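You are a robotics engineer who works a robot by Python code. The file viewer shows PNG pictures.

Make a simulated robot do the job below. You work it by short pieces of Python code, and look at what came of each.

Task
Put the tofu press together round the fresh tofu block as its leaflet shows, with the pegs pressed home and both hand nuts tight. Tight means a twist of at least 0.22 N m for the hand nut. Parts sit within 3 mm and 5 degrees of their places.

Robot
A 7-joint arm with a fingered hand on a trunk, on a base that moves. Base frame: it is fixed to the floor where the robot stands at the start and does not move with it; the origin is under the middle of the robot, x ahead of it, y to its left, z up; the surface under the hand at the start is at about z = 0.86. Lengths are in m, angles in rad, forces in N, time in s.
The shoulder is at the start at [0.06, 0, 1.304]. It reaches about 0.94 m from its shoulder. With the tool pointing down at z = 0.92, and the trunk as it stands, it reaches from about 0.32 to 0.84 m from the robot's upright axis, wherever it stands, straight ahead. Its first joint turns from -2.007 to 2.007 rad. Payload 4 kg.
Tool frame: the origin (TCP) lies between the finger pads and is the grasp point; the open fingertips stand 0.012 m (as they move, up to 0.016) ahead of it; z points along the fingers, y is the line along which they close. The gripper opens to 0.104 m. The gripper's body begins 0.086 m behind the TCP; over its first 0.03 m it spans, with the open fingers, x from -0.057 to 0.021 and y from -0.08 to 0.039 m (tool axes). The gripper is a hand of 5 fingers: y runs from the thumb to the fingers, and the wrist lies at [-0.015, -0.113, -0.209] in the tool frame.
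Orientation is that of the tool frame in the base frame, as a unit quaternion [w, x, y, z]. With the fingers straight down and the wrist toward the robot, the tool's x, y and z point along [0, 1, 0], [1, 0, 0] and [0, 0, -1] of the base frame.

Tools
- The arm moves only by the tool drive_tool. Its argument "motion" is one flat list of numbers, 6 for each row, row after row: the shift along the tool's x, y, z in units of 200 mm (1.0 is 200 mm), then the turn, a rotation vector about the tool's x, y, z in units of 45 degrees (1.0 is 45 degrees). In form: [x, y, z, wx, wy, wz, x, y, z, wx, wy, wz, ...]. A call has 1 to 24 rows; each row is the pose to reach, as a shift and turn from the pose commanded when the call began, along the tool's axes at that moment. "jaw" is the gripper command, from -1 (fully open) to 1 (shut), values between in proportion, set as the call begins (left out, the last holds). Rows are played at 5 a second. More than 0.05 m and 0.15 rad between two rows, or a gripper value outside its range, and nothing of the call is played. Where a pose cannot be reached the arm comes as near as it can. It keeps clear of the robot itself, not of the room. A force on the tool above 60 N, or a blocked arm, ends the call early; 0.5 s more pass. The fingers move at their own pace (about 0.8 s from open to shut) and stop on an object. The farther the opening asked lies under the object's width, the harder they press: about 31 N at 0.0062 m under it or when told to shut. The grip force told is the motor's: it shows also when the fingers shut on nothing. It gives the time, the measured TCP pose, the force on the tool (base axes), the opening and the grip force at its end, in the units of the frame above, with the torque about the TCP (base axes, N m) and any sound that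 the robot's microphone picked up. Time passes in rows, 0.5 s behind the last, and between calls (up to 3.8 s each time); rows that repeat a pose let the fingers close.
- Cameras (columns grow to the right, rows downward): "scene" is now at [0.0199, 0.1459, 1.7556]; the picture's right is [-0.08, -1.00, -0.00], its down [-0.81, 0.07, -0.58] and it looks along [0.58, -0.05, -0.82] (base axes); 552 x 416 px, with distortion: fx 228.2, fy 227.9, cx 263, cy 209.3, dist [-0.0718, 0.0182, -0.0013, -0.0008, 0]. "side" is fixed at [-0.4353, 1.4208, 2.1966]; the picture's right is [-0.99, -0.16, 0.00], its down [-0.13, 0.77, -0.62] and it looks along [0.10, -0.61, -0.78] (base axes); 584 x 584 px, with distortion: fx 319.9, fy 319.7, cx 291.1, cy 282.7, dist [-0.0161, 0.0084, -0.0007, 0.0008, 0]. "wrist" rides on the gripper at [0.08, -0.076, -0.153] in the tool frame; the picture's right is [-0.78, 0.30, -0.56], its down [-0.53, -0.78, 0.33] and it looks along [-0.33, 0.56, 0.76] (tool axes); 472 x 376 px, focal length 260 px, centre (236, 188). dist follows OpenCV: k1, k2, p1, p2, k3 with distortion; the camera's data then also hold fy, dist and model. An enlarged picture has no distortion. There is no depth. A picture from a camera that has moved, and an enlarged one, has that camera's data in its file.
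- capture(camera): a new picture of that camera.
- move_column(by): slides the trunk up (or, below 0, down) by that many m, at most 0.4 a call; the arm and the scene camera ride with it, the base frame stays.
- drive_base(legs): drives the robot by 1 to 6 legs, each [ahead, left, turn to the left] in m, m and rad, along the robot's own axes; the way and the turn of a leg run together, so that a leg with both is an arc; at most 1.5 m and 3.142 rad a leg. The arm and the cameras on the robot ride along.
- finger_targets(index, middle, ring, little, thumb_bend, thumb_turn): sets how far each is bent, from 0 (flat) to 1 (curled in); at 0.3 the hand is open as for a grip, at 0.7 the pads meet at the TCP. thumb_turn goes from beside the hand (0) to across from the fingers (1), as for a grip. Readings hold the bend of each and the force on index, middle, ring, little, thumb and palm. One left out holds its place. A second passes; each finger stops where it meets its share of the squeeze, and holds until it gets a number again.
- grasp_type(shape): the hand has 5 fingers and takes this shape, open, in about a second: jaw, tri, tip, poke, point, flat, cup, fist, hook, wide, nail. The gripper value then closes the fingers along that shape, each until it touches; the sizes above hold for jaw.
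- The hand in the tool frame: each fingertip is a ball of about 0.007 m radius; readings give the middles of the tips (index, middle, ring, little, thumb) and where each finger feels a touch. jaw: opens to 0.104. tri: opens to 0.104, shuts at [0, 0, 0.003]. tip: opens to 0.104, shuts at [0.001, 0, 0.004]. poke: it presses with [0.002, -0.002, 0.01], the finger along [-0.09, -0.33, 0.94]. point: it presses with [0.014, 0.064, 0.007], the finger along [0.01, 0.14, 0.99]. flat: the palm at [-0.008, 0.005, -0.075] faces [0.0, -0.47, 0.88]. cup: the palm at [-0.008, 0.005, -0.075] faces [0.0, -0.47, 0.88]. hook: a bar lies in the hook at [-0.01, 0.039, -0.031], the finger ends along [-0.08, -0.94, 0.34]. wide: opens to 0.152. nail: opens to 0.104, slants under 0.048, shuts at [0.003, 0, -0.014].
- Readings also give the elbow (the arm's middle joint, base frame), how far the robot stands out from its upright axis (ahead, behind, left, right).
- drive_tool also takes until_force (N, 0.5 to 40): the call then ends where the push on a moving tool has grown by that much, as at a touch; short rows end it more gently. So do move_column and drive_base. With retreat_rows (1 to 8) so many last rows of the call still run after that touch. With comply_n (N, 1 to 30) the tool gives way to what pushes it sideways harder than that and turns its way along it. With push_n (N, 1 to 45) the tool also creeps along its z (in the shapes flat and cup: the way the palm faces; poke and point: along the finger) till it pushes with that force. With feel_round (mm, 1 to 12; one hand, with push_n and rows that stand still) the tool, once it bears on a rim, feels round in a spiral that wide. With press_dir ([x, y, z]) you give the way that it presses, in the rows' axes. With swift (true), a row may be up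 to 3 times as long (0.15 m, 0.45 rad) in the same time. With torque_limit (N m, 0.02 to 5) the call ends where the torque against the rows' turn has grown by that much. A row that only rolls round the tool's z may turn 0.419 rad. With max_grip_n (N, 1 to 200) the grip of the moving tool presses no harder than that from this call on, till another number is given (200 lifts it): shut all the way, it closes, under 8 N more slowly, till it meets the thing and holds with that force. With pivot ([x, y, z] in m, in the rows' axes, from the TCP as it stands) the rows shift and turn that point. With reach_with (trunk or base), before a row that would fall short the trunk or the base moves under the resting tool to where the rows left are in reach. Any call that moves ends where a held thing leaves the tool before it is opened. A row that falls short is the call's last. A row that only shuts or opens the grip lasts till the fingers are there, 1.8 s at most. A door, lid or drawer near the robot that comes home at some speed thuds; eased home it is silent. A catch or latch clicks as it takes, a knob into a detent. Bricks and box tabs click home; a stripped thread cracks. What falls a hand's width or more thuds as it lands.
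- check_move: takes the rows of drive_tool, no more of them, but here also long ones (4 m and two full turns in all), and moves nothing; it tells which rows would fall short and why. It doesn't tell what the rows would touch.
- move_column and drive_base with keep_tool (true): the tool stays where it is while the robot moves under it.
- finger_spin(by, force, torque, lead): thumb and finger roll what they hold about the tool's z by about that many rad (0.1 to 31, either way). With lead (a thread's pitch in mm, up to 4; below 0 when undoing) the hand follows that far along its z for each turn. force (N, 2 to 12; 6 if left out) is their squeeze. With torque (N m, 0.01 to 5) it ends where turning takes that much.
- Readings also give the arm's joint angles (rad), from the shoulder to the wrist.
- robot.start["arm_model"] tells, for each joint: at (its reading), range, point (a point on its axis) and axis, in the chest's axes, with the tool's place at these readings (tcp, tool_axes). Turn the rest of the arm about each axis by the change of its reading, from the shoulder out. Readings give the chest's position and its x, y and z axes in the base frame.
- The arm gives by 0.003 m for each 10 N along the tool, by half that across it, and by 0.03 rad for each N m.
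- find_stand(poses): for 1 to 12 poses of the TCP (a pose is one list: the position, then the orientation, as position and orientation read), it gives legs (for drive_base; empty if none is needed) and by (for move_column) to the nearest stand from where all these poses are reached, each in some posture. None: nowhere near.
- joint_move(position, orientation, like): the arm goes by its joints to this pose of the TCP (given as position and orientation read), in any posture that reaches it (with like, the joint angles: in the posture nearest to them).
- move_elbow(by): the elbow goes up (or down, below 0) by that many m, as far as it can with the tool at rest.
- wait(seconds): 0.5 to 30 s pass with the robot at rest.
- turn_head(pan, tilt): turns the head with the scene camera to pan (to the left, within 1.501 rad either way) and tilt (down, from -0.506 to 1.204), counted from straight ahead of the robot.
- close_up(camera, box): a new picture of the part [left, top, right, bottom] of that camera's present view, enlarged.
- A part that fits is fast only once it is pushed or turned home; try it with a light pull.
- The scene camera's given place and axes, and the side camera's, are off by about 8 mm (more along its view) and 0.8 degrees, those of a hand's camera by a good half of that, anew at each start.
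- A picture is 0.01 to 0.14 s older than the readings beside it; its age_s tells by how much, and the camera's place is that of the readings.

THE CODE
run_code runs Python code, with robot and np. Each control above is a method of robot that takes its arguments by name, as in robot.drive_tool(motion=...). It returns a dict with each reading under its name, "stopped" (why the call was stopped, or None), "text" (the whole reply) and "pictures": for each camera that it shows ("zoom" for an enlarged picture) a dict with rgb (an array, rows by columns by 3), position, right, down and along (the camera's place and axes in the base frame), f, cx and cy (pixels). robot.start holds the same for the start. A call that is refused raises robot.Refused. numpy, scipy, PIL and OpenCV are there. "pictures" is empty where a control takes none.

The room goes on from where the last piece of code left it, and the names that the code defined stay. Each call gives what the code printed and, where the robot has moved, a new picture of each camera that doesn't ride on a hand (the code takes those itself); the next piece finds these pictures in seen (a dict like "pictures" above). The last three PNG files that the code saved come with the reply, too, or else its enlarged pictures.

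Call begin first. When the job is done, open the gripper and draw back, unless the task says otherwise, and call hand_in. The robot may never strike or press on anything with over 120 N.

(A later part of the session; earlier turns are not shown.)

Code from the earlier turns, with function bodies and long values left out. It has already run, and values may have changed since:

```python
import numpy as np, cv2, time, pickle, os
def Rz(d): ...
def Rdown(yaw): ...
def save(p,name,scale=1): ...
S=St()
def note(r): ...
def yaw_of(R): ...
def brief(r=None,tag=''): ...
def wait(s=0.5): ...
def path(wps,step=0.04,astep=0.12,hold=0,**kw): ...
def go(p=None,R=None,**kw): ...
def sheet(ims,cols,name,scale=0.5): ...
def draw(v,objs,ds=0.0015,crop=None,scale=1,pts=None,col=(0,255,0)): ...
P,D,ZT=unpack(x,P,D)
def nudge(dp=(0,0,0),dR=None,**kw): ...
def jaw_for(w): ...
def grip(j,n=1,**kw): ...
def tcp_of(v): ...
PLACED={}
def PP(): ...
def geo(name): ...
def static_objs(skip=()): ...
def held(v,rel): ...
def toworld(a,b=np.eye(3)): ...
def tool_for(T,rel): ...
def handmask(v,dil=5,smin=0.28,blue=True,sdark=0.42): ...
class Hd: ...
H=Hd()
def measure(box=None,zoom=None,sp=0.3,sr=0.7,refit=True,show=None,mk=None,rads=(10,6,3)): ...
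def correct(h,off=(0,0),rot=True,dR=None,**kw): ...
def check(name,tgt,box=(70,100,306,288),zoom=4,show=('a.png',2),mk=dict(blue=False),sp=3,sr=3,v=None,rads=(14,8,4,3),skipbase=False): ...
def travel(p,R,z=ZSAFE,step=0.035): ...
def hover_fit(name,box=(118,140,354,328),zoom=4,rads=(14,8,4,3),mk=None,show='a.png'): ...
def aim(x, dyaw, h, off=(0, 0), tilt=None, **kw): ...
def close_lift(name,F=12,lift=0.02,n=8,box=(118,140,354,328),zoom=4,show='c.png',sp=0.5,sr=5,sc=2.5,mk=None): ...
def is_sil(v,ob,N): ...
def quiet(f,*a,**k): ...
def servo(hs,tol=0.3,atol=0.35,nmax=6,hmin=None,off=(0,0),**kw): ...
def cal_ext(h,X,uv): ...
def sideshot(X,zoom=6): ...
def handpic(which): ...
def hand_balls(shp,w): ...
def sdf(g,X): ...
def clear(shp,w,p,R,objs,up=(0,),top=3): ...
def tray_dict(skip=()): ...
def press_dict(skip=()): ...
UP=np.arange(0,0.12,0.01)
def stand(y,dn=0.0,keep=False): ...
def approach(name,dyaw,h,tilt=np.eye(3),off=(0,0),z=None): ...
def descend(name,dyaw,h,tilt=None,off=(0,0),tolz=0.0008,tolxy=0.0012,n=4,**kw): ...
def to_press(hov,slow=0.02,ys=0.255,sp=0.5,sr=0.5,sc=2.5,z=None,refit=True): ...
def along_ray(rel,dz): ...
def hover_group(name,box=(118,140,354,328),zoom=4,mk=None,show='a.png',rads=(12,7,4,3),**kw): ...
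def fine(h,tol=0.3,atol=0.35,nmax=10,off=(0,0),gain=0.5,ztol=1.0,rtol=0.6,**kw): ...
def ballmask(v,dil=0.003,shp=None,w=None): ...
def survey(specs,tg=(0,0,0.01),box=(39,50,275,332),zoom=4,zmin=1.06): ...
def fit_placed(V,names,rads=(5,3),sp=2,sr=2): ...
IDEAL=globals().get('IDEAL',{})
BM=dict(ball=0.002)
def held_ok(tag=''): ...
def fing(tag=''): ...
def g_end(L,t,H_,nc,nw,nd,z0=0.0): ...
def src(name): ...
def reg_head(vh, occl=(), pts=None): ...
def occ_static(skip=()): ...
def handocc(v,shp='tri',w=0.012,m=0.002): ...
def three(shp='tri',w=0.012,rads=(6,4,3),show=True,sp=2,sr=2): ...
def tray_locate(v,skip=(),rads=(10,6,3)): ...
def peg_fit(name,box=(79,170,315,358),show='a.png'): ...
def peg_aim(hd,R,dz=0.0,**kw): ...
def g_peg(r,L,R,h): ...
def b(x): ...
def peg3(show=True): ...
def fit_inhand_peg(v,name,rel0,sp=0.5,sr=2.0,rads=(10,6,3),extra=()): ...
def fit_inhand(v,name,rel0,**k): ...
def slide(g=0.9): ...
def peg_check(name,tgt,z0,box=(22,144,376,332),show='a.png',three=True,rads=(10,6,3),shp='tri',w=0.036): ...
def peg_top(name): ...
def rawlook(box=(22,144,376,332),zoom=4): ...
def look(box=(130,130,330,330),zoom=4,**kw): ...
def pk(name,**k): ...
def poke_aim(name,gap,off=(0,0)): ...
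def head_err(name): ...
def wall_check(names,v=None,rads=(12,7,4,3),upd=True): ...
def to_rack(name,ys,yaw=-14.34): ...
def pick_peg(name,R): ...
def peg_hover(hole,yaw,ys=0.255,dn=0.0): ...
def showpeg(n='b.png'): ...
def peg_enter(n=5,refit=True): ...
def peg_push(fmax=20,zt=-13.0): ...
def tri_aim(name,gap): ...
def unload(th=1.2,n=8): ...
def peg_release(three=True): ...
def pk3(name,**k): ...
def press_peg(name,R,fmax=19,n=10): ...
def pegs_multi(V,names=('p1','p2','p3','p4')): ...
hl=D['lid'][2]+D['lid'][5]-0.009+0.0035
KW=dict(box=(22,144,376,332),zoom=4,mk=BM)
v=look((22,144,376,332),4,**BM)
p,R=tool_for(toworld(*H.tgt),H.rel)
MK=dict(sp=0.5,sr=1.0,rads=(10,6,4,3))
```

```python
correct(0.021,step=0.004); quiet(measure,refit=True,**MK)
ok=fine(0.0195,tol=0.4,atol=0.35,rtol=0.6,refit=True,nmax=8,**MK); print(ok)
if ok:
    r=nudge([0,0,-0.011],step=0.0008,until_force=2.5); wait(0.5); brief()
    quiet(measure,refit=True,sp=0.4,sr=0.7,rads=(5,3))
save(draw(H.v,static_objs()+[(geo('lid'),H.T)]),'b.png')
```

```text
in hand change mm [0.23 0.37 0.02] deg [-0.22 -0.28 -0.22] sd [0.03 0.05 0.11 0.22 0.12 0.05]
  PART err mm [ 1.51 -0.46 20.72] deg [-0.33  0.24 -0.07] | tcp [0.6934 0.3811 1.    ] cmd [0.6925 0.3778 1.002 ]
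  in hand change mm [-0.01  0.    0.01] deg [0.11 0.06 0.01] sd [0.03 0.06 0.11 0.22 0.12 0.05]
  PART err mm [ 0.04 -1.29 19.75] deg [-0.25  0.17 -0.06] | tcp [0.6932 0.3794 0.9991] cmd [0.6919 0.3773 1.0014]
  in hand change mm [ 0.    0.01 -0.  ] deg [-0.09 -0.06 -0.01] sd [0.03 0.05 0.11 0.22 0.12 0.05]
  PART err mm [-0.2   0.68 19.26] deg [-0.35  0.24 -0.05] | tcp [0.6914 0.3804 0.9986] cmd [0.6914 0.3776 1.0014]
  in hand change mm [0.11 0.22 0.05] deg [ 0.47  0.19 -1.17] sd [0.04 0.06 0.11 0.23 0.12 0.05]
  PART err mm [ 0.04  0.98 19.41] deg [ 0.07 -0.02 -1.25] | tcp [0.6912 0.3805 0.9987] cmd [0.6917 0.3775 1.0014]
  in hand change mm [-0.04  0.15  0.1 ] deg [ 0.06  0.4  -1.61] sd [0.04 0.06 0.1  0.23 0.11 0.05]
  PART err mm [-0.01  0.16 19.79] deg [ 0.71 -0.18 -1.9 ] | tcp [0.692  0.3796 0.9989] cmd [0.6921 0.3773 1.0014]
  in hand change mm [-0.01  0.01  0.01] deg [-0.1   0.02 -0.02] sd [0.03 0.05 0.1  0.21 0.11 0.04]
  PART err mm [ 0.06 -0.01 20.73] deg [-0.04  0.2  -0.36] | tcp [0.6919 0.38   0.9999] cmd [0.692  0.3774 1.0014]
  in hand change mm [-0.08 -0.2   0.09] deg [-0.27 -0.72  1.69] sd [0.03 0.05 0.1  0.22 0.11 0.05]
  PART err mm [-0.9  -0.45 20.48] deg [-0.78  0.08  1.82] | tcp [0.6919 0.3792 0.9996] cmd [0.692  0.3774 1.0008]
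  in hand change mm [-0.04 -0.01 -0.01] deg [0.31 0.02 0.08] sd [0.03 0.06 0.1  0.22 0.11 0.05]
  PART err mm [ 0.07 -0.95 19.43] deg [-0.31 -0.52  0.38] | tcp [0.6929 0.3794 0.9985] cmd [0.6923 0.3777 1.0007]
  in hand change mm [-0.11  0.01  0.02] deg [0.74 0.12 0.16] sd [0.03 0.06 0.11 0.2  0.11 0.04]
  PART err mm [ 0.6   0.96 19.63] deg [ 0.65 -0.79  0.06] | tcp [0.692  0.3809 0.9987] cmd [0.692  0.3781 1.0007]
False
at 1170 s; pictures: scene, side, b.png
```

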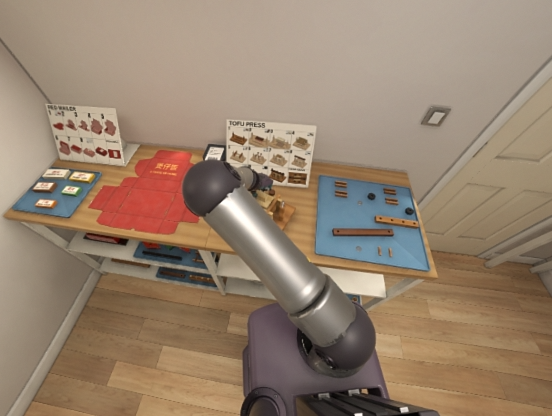

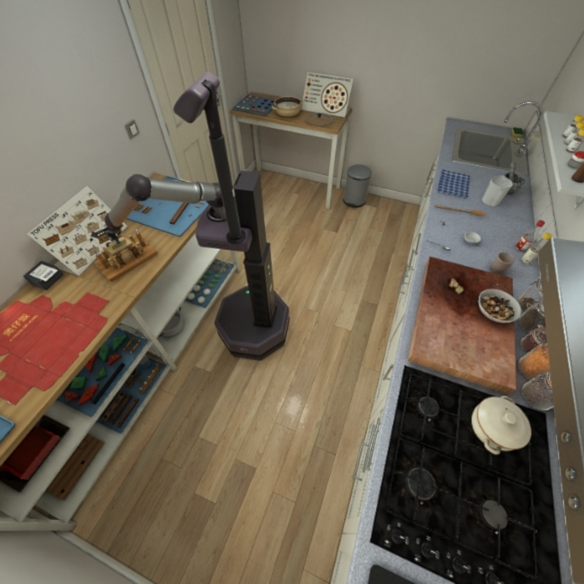

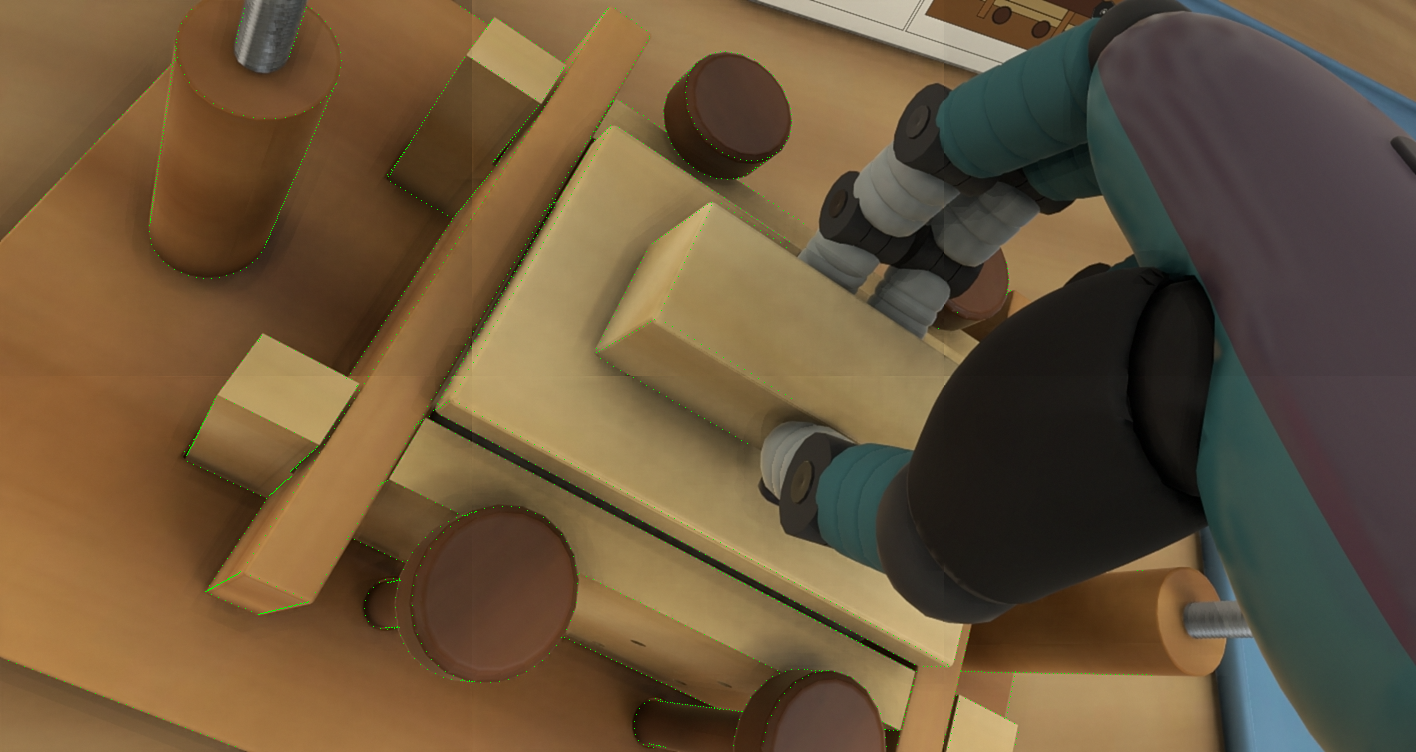

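```python
d=PP()[1]@np.array([-0.0003,-0.0005,0])
r=path([(S.cp+d+[0,0,-0.0015],S.cR),(S.cp+d+[0,0,-0.011],S.cR)],step=0.0008,until_force=2.5); brief(); wait(0.5); brief()
quiet(measure,refit=True,sp=0.4,sr=0.7,rads=(8,5,3))
save(draw(H.v,static_objs()+[(geo('lid'),H.T)]),'b.png')
```

```text
p [0.6924 0.3771 0.9895] yaw -33.44 z [ 0.0181 -0.0084 -0.9998] F [0.0, -0.1, -1.2] T [-0.02, 0.01, 0.01] open 0.0186 gf 16.1 ff [7.9, 8.4, 0.0, 0.0, 16.2, 0.0] stop None 
 p [0.6924 0.3771 0.9894] yaw -33.44 z [ 0.0181 -0.0084 -0.9998] F [0.16, -0.14, -1.07] T [0.03, 0.0, -0.01] open 0.0186 gf 15.9 ff [8.0, 8.4, 0.0, 0.0, 16.1, 0.0] stop None 
  in hand change mm [-0.36  0.01  0.12] deg [ 1.38 -0.16  0.5 ] sd [0.04 0.08 0.14 0.23 0.13 0.05]
  PART err mm [-0.39  0.    9.77] deg [ 1.3  -1.93  0.55] | tcp [0.6926 0.3796 0.9887] cmd [0.6922 0.3776 0.9897]
at 1174 s; pictures: scene, side, b.png
```

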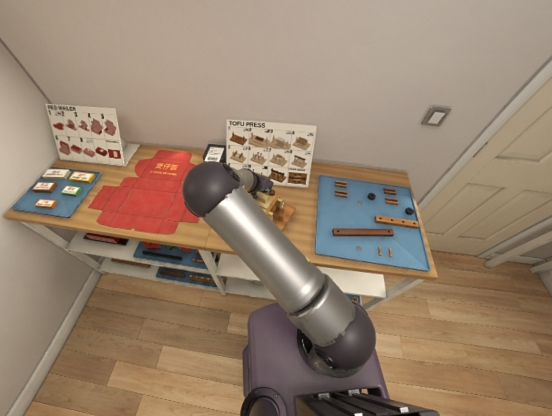

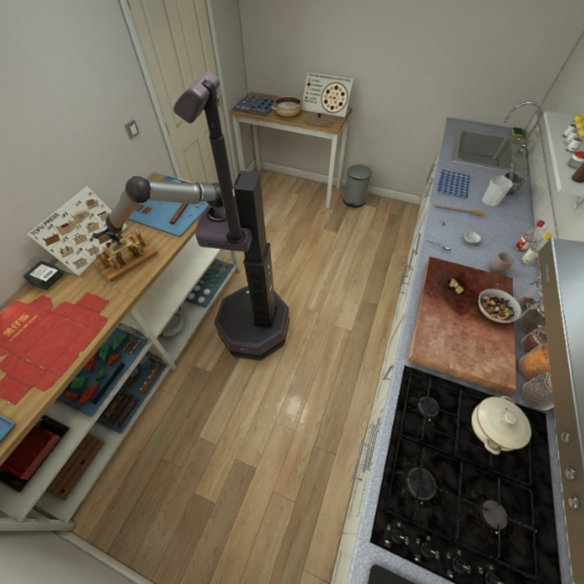

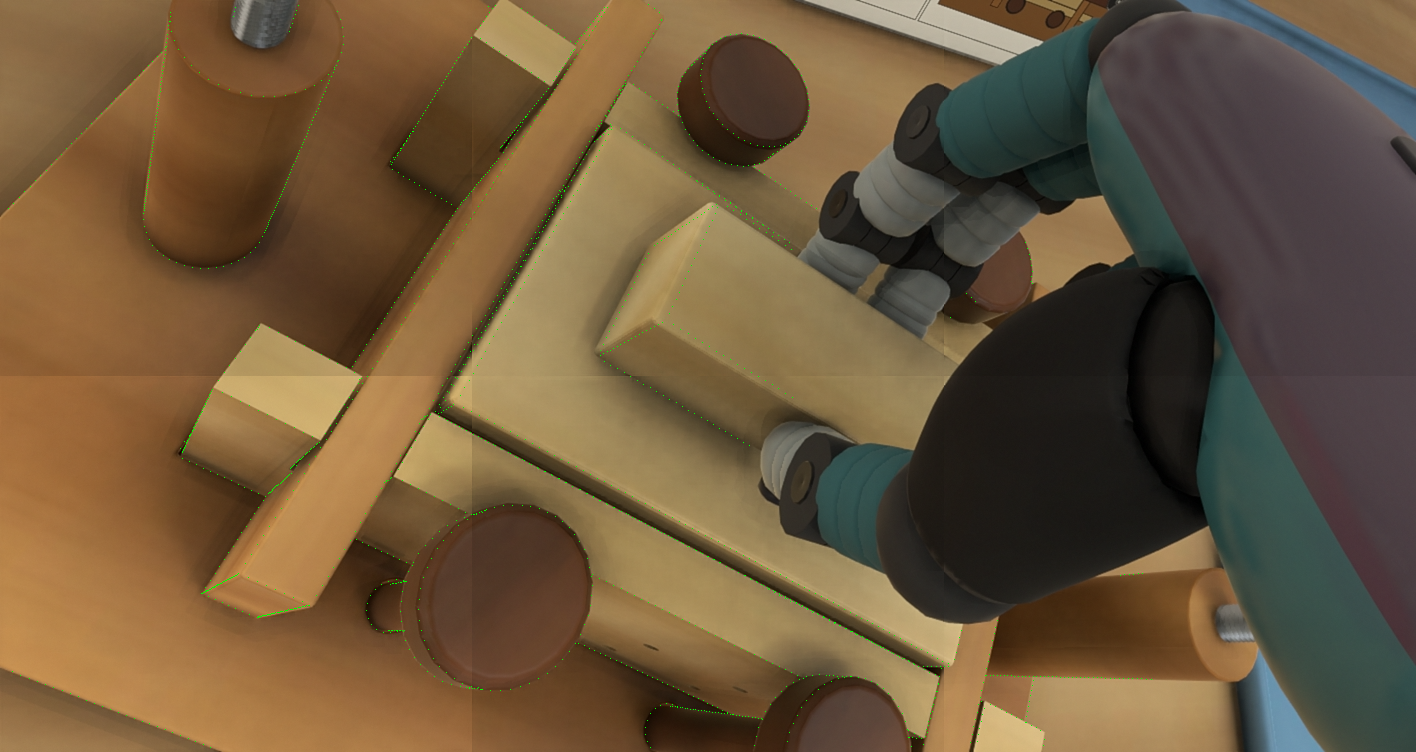

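```python
r=nudge([0,0,-0.007],step=0.001,until_force=2.5); wait(0.5); brief(); quiet(measure,refit=False)
for i in range(8):
    if S.last['mean force'][2]>-0.45: break
    r=nudge([0,0,-0.0008],step=0.0008,hold=4); print(r['mean force'],r['position']); quiet(measure,refit=False)
```

```text
p [0.6916 0.3768 0.9829] yaw -33.44 z [ 0.0181 -0.0084 -0.9998] F [0.19, -0.02, -1.21] T [0.02, -0.02, -0.06] open 0.0186 gf 16.1 ff [7.8, 8.4, 0.0, 0.0, 16.2, 0.0] stop None 
  PART err mm [-1.28 -0.    2.52] deg [ 1.32 -1.86  0.54] | tcp [0.6922 0.3789 0.9814] cmd [0.6922 0.3776 0.9827]
[0.73, 0.66, -0.45] [0.6924, 0.3765, 0.9808]
  PART err mm [-0.52  0.11  1.57] deg [ 1.31 -1.85  0.57] | tcp [0.6925 0.3796 0.9805] cmd [0.6922 0.3776 0.9819]
[0.14, 0.68, -0.72] [0.6924, 0.3767, 0.9806]
  PART err mm [-0.42  0.16  1.35] deg [ 1.32 -1.84  0.55] | tcp [0.6925 0.3797 0.9803] cmd [0.6922 0.3776 0.9811]
[0.08, -0.19, -0.3] [0.6917, 0.3763, 0.9792]
  PART err mm [-0.46  0.13  0.43] deg [ 1.3  -1.9   0.48] | tcp [0.6925 0.3796 0.9794] cmd [0.6922 0.3776 0.9803]
at 1180 s; pictures: scene, side, 2876_zoom.png, 2877_zoom.png, 2878_zoom.png
```

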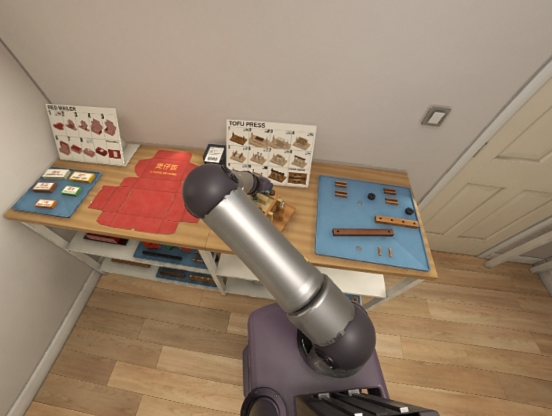

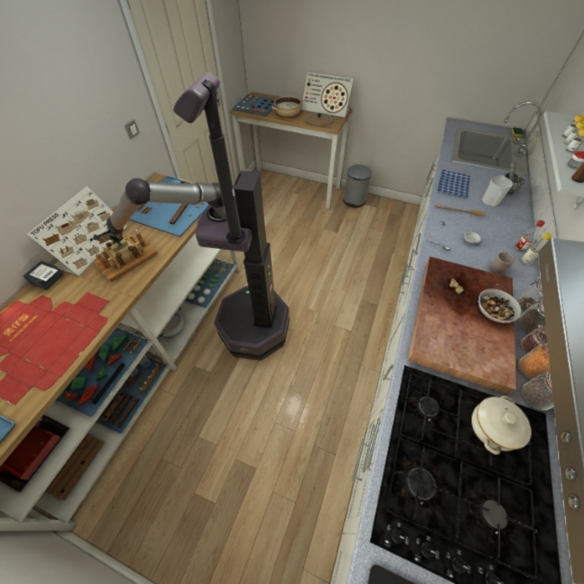

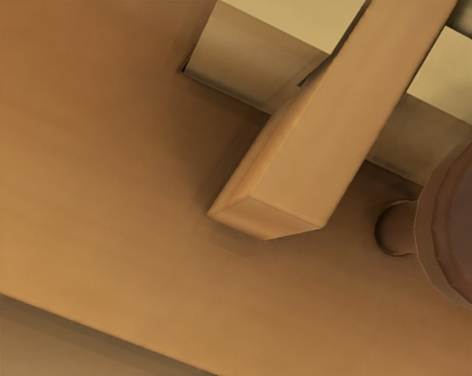

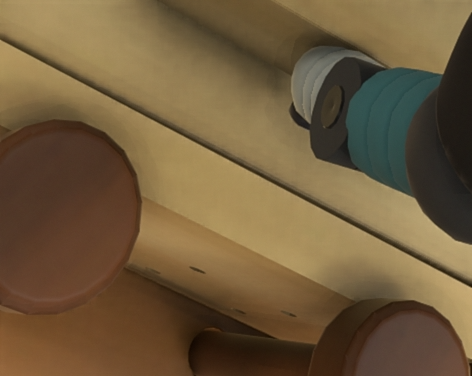

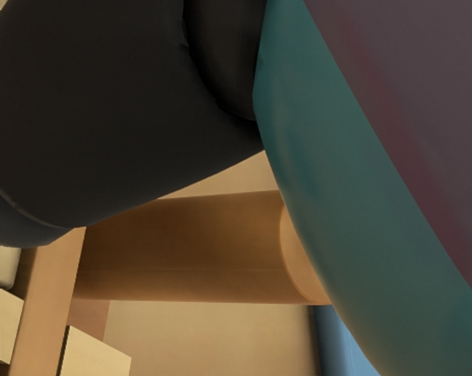

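```python
r=grip(jaw_for(0.038),n=4); brief()
r=nudge([0,0,0.03],step=0.006,until_force=4); brief(); assert not r['stopped']
go([S.cp[0],S.cp[1],1.10],step=0.03)
PLACED['lid']=(H.tgt[0].copy(),np.eye(3)); IDEAL['lid']=(np.array([0,0,0.054]),np.eye(3))
V=survey([(-35,0,0,0.36),(10,-5,-15,0.38),(50,0,0,0.36)],(0.0,0,0.05))
V,out=fit_placed(V,['lid','e2','e1','l1','l2'],rads=(8,5,3)); PLACED.update(out)
sheet([draw(v,static_objs()) for v in V],3,'a.png',0.7)
```

```text
p [0.6917 0.3765 0.9791] yaw -33.28 z [ 0.0164 -0.0093 -0.9998] F [-0.07, 0.01, -0.09] T [0.0, 0.01, 0.01] open 0.0388 gf 0.0 ff [0.0, 0.0, 0.0, 0.1, 0.1, 0.0] stop None 
 p [0.6915 0.3768 1.0102] yaw -33.28 z [ 0.0164 -0.0093 -0.9998] F [-0.1, 0.4, -0.2] T [-0.01, 0.03, -0.02] open 0.0388 gf 0.1 ff [0.0, 0.0, 0.0, 0.1, 0.0, 0.0] stop None 
  lid mm [-0.27 -0.15  0.3 ] deg [ 0.16 -0.08  0.67] sd [0.03 0.03 0.05 0.05 0.05 0.03]
  e2 mm [-0.31 -0.64  0.19] deg [-0.08  0.13 -0.  ] sd [0.08 0.06 0.06 0.05 0.06 0.02]
  e1 mm [ 0.17 -0.74  0.19] deg [-0.14  0.07 -0.02] sd [0.05 0.05 0.06 0.05 0.05 0.02]
  l1 mm [ 0.12 -0.28  0.18] deg [1.3  0.04 0.03] sd [0.1  0.07 0.06 0.06 0.08 0.02]
  l2 mm [-0.03 -0.35  0.19] deg [-0.07  0.07 -0.01] sd [0.05 0.04 0.05 0.04 0.04 0.01]
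at 1191 s; pictures: scene, side, a.png
```

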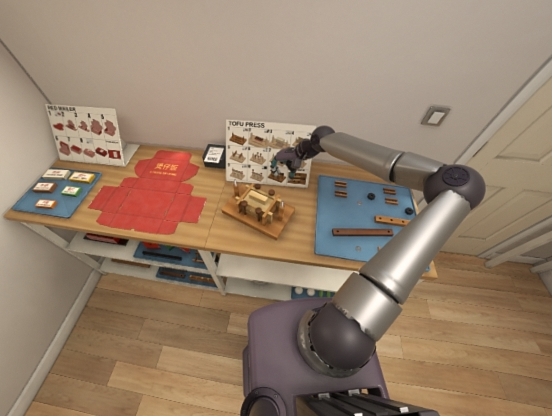

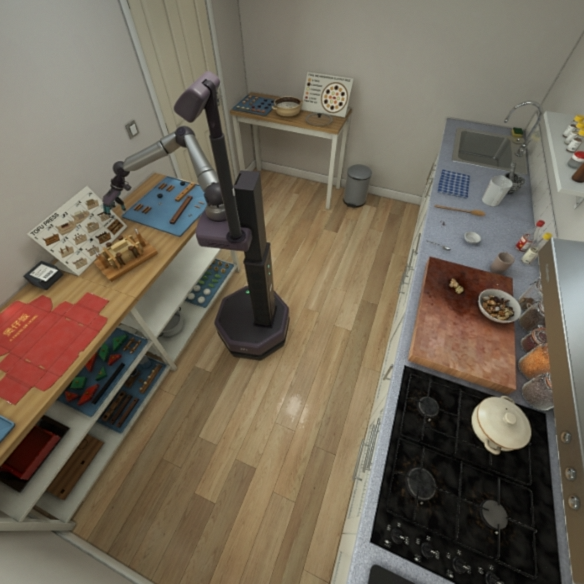

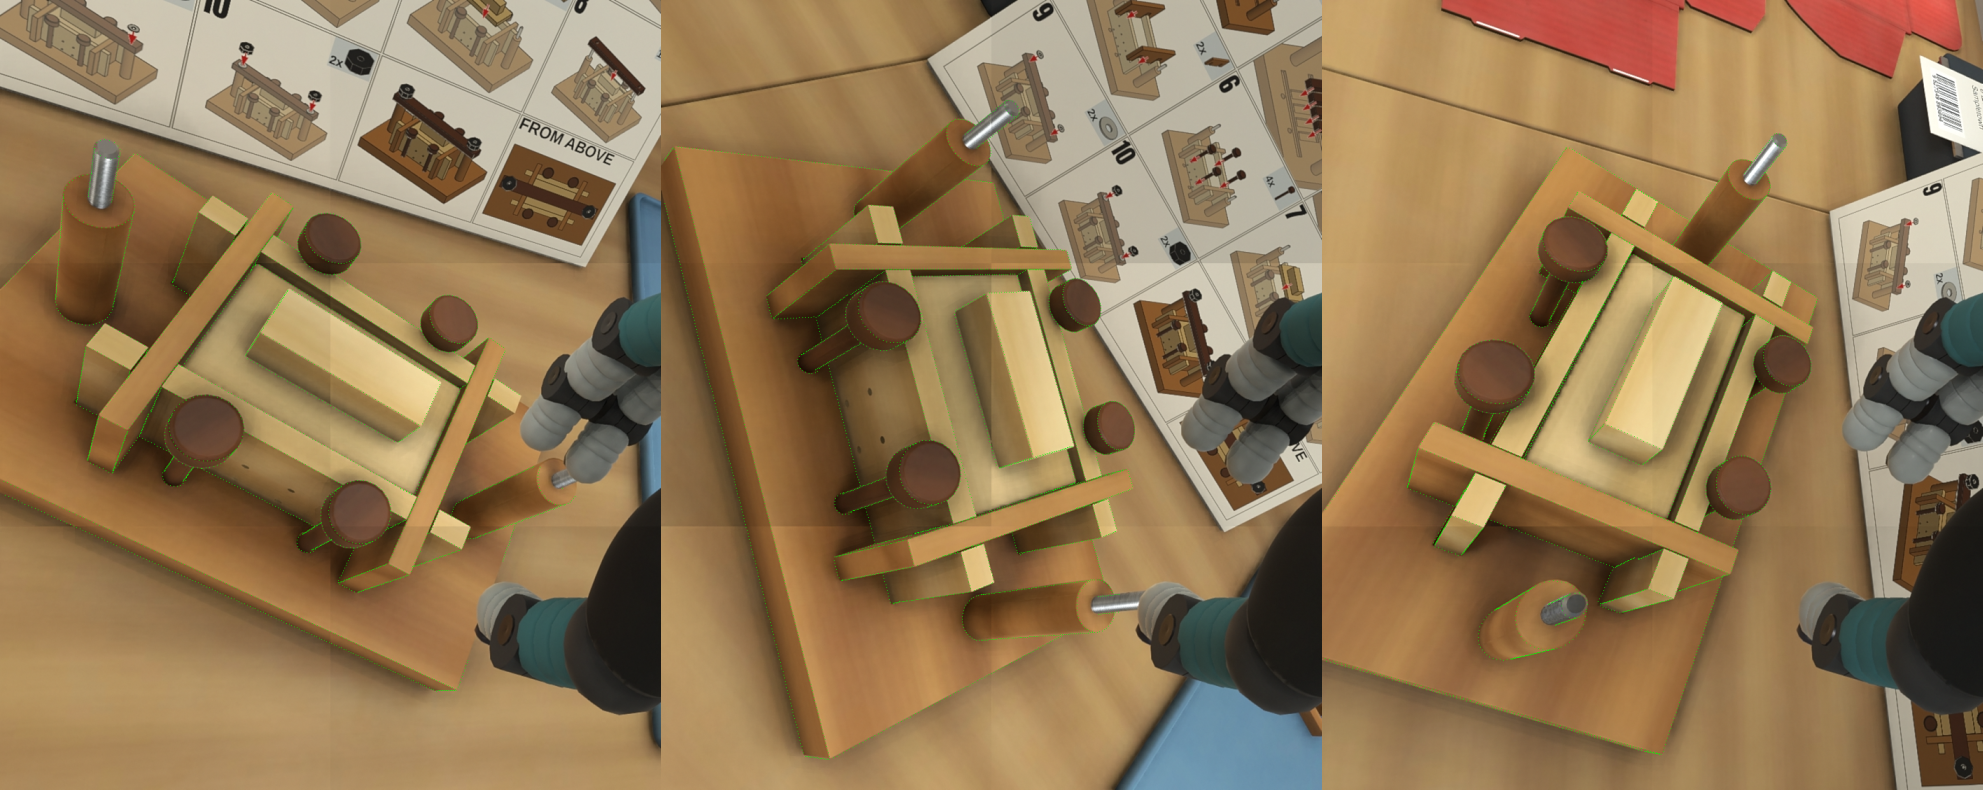

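```python
go([0.66,0.28,1.16],Rdown(0),step=0.035,jaw=jaw_for(0.055))
r=note(robot.move_elbow(by=0.15)); print(r['joint angles'],r['elbow'])
stand(0.05)
hb=0.0145
p,R=approach('beam',-90,hb,z=1.12); print(S.last['joint angles'])
print(clear('tri',0.055,p,R,tray_dict(),UP,top=4))
go([p[0],p[1],p[2]+0.09],hold=1,step=0.02)
KW=dict(box=(22,94,376,376),zoom=4,mk=BM)
x=hover_fit('beam',**KW); print(x,P['beam']); brief()
```

```text
[0.356, 0.504, 0.471, 1.791, -0.757, 0.312, 0.654] [0.2788, 0.1961, 1.5808]
  base at [0.0118, 0.0461, 1.2771]
[0.77, 0.487, 0.536, 1.993, -0.707, 0.119, 0.394]
[(12.3, 'beam', 'thumb'), (33.7, 'w1', 'thumb'), (54.5, 'rack', 'ring'), (108.7, 'w2', 'middle')]
  fit: n 440 median px 0.16 in 1px 0.99
  refit beam [ 0.5404 -0.0726 85.3274  0.8645] shift mm [-0.1  0.1] sd [0.0324 0.038  0.0119 0.0988]
  part in tool frame [ -1.1   0.7 103.9] tips [[0.0098, 0.0337, 0.0037], [-0.0089, 0.0358, 0.0048], [0.0004, -0.0353, 0.0028]]
[ 0.5404 -0.0726 85.3274  0.8645] [ 0.5405 -0.0727 85.3013]
 p [ 0.541  -0.0727  0.9698] yaw -4.78 z [-0.0031 -0.0055 -1.    ] F [0.5, 0.8, 0.1] T [-0.02, -0.01, 0.0] open 0.0536 gf 0.3 ff [0.0, 0.0, 0.0, 0.0, 0.1, 0.0] stop None
at 1201 s; pictures: scene, side, a.png
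```

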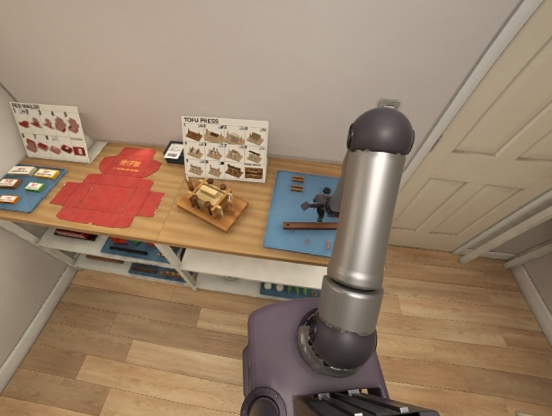

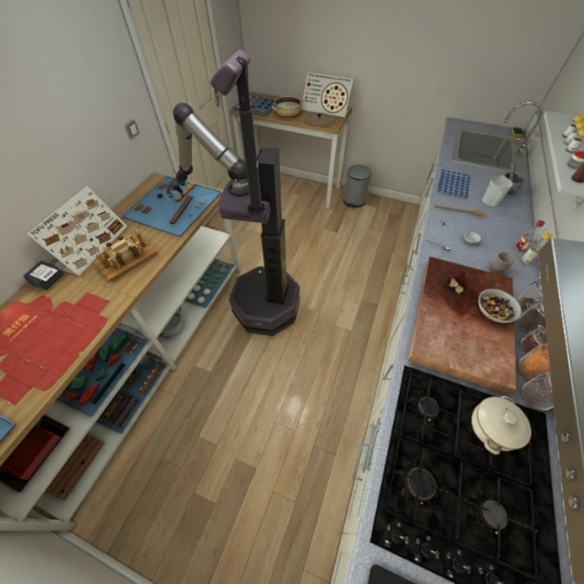

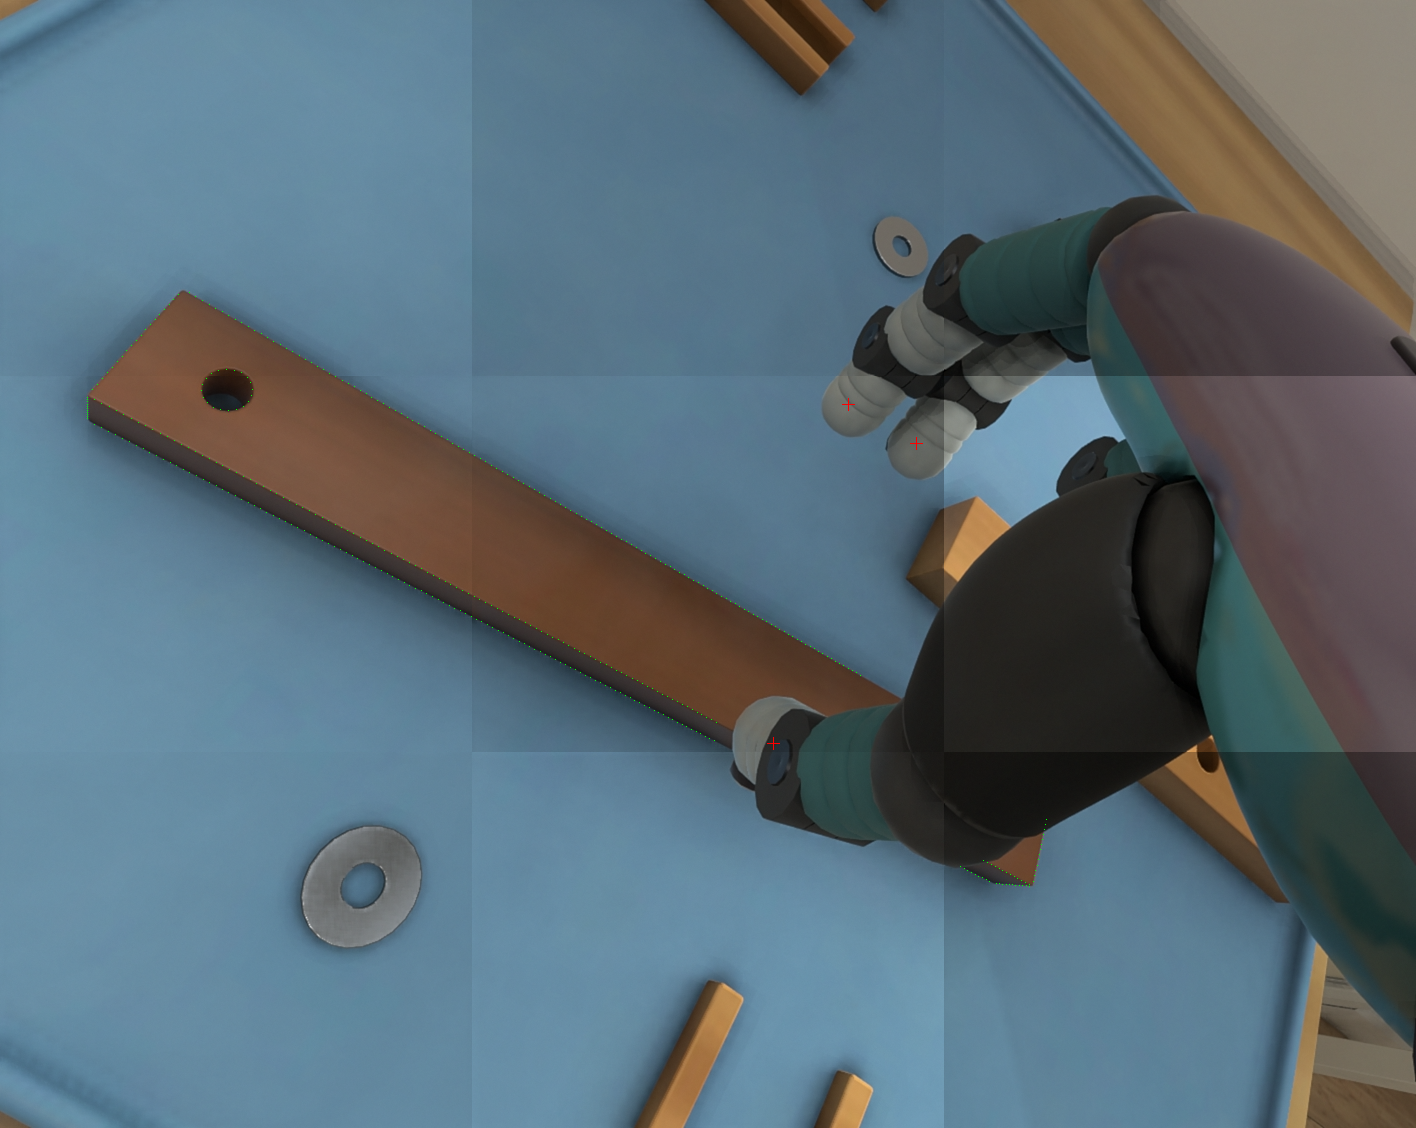

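```python
KW=dict(box=(22,94,376,376),zoom=4,mk=BM)
aim(x,-90,ZT+hb+0.02,step=0.01); x=quiet(hover_fit,'beam',**KW)
descend('beam',-90,hb,**KW); brief()
t,Rt=tcp_of(H.v); x=H.x; rel0=(Rt.T@(np.array([x[0],x[1],x[3]])-t)+[0,-0.002,0],Rt.T@Rz(x[2])); print(rel0)
r=grip(1,n=8,max_grip_n=24); brief(); fing()
r=nudge([0,0,0.015],step=0.002,hold=3); brief()
H.name='beam'; H.box=(22,94,376,376)
def inhand(sp=1.0,sr=1.5,rads=(16,10,6,3),show=None):
    v=look(H.box,4,**BM); H.rel=fit_inhand(v,H.name,H.rel,sp=sp,sr=sr,rads=rads)
    if show: save(draw(v,[(geo(H.name),held(v,H.rel))]),show)
H.rel=rel0; inhand(show='b.png'); print(H.rel)
for d in ([0,0,0.003],[0.002,0,0],[0,0.002,0],[-0.002,0,0],[0,-0.002,0],[0,0,-0.003],[0,0,0.003],[0,0,-0.003]):
    nudge(d,step=0.001,hold=1); quiet(inhand); fing()
```

```text
refit beam [ 0.54   -0.0708 85.3684  0.865 ] shift mm [-0.5  1.9] sd [0.0601 0.0996 0.0224 0.654 ]
  part in tool frame [  4.8  -0.3 791.9] tips [[0.0098, 0.0337, 0.0037], [-0.0089, 0.0358, 0.0048], [0.0004, -0.0353, 0.0028]]
  refit beam [ 0.5411 -0.0735 85.3229  0.8665] shift mm [ 0.5 -0.8] sd [0.0566 0.0419 0.0117 0.1216]
  part in tool frame [-3.9 -0.5 16.4] tips [[0.0098, 0.0337, 0.0037], [-0.0089, 0.0358, 0.0048], [0.0004, -0.0353, 0.0028]]
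  refit beam [ 0.5417 -0.074  85.259   0.8648] shift mm [ 1.2 -1.3] sd [0.0554 0.0414 0.0117 0.117 ]
  part in tool frame [-0.4 -1.4 13.6] tips [[0.0098, 0.0337, 0.0037], [-0.0089, 0.0358, 0.0048], [0.0004, -0.0353, 0.0028]]
  refit beam [ 0.541  -0.0735 85.2151  0.8649] shift mm [ 0.5 -0.8] sd [0.0569 0.0441 0.0119 0.1211]
  part in tool frame [ 0.4 -0.7 13.3] tips [[0.0098, 0.0337, 0.0037], [-0.0089, 0.0358, 0.0048], [0.0004, -0.0353, 0.0028]]
  refit beam [ 0.5412 -0.0735 85.2889  0.8658] shift mm [ 0.7 -0.8] sd [0.0578 0.0426 0.0119 0.1195]
  part in tool frame [ 0.1  1.4 15.4] tips [[0.0098, 0.0337, 0.0037], [-0.0089, 0.0358, 0.0048], [0.0004, -0.0353, 0.0028]]
 p [ 0.5392 -0.0736  0.8814] yaw -4.78 z [-0.0016 -0.0042 -1.    ] F [0.5, 0.2, -1.1] T [0.01, 0.0, 0.01] open 0.0536 gf 0.1 ff [0.0, 0.0, 0.1, 0.0, 0.1, 0.0] stop None 
(array([ 0.0001, -0.0006,  0.0154]), array([[ 1.    , -0.0021, -0.0046],
       [-0.0021, -1.    , -0.0021],
       [-0.0046,  0.0021, -1.    ]]))
 p [ 0.5391 -0.0738  0.8815] yaw -4.78 z [-0.0016 -0.0042 -1.    ] F [0.08, -0.17, 0.17] T [-0.01, -0.02, 0.03] open 0.0207 gf 23.6 ff [11.0, 12.1, 0.0, 0.0, 23.2, 0.1] stop None 
 t 1309.9 open 0.0207 gf 23.6 [11.0, 12.1, 0.0, 0.0, 23.2, 0.1] [ 8.5 18.3  4.5] [-8.6 16.3  4.4] [  0.3 -21.7   3.1]
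 p [ 0.5394 -0.0754  0.8953] yaw -4.78 z [-0.0016 -0.0042 -1.    ] F [-0.21, -0.18, -0.78] T [-0.01, 0.01, 0.01] open 0.0204 gf 23.7 ff [10.9, 12.0, 0.2, 0.0, 22.9, 0.1] stop None 
  fit: n 504 median px 0.06 in 1px 0.97
  in hand change mm [-0.64  0.49 -0.02] deg [ 0.37  0.9  -0.59] sd [0.09 0.04 0.22 0.14 0.15 0.06]
(array([ 0.0005, -0.0013,  0.0154]), array([[ 0.9999,  0.0081, -0.0098],
       [ 0.0082, -0.9999,  0.014 ],
       [-0.0097, -0.0141, -0.9999]]))
  in hand change mm [ 0.01  0.01 -0.01] deg [-0.01 -0.   -0.01] sd [0.09 0.04 0.22 0.14 0.15 0.06]
 t 1313.2 open 0.0204 gf 24.5 [10.9, 11.9, 0.0, 0.0, 22.9, 0.1] [ 8.5 18.3  4.5] [-9.1 18.3  4.8] [  0.3 -21.7   3.1]
  in hand change mm [ 0.01  0.   -0.01] deg [-0.01 -0.01 -0.  ] sd [0.09 0.04 0.22 0.14 0.15 0.06]
 t 1314.1 open 0.0204 gf 23.5 [10.9, 12.1, 0.1, 0.0, 22.9, 0.1] [ 8.5 18.3  4.5] [-9.1 18.3  4.8] [  0.3 -21.7   3.1]
  in hand change mm [-0.01 -0.    0.01] deg [-0. -0. -0.] sd [0.09 0.04 0.22 0.14 0.15 0.06]
 t 1314.8 open 0.0204 gf 24.4 [10.9, 12.0, 0.0, 0.0, 22.9, 0.1] [ 8.5 18.3  4.5] [-9.1 18.3  4.8] [  0.3 -21.7   3.1]
  in hand change mm [ 0.01 -0.   -0.02] deg [0.01 0.   0.01] sd [0.09 0.04 0.22 0.14 0.15 0.06]
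 t 1315.5 open 0.0204 gf 24.0 [10.9, 12.0, 0.0, 0.0, 22.9, 0.0] [ 8.5 18.3  4.5] [-9.1 18.3  4.8] [  0.3 -21.7   3.1]
  in hand change mm [-0. -0.  0.] deg [-0.01  0.   -0.  ] sd [0.09 0.04 0.22 0.14 0.15 0.06]
 t 1316.3 open 0.0204 gf 23.8 [10.9, 12.0, 0.0, 0.1, 22.9, 0.0] [ 8.5 18.3  4.5] [-9.1 18.3  4.8] [  0.3 -21.7   3.1]
  in hand change mm [-0.02 -0.01  0.02] deg [0.01 0.01 0.  ] sd [0.09 0.04 0.22 0.14 0.15 0.06]
 t 1317.2 open 0.0204 gf 23.6 [10.9, 12.0, 0.1, 0.0, 22.9, 0.0] [ 8.5 18.3  4.5] [-9.1 18.3  4.8] [  0.3 -21.7   3.1]
  in hand change mm [ 0.01  0.   -0.01] deg [-0.01 -0.01 -0.  ] sd [0.09 0.04 0.22 0.14 0.15 0.06]
 t 1318.3 open 0.0204 gf 23.9 [10.9, 11.9, 0.1, 0.0, 22.9, 0.1] [ 8.5 18.3  4.5] [-9.1 18.3  4.8] [  0.3 -21.7   3.1]
  in hand change mm [-0.35 -0.32  0.28] deg [0.64 0.09 2.29] sd [0.09 0.04 0.23 0.14 0.15 0.06]
 t 1319.2 open 0.0207 gf 24.4 [11.2, 12.3, 0.0, 0.0, 23.3, 0.0] [10.  16.7  3.4] [-9.1 18.3  4.8] [ -1.6 -20.6   3.6]
at 1319 s; pictures: scene, side, a.png, b.png
```

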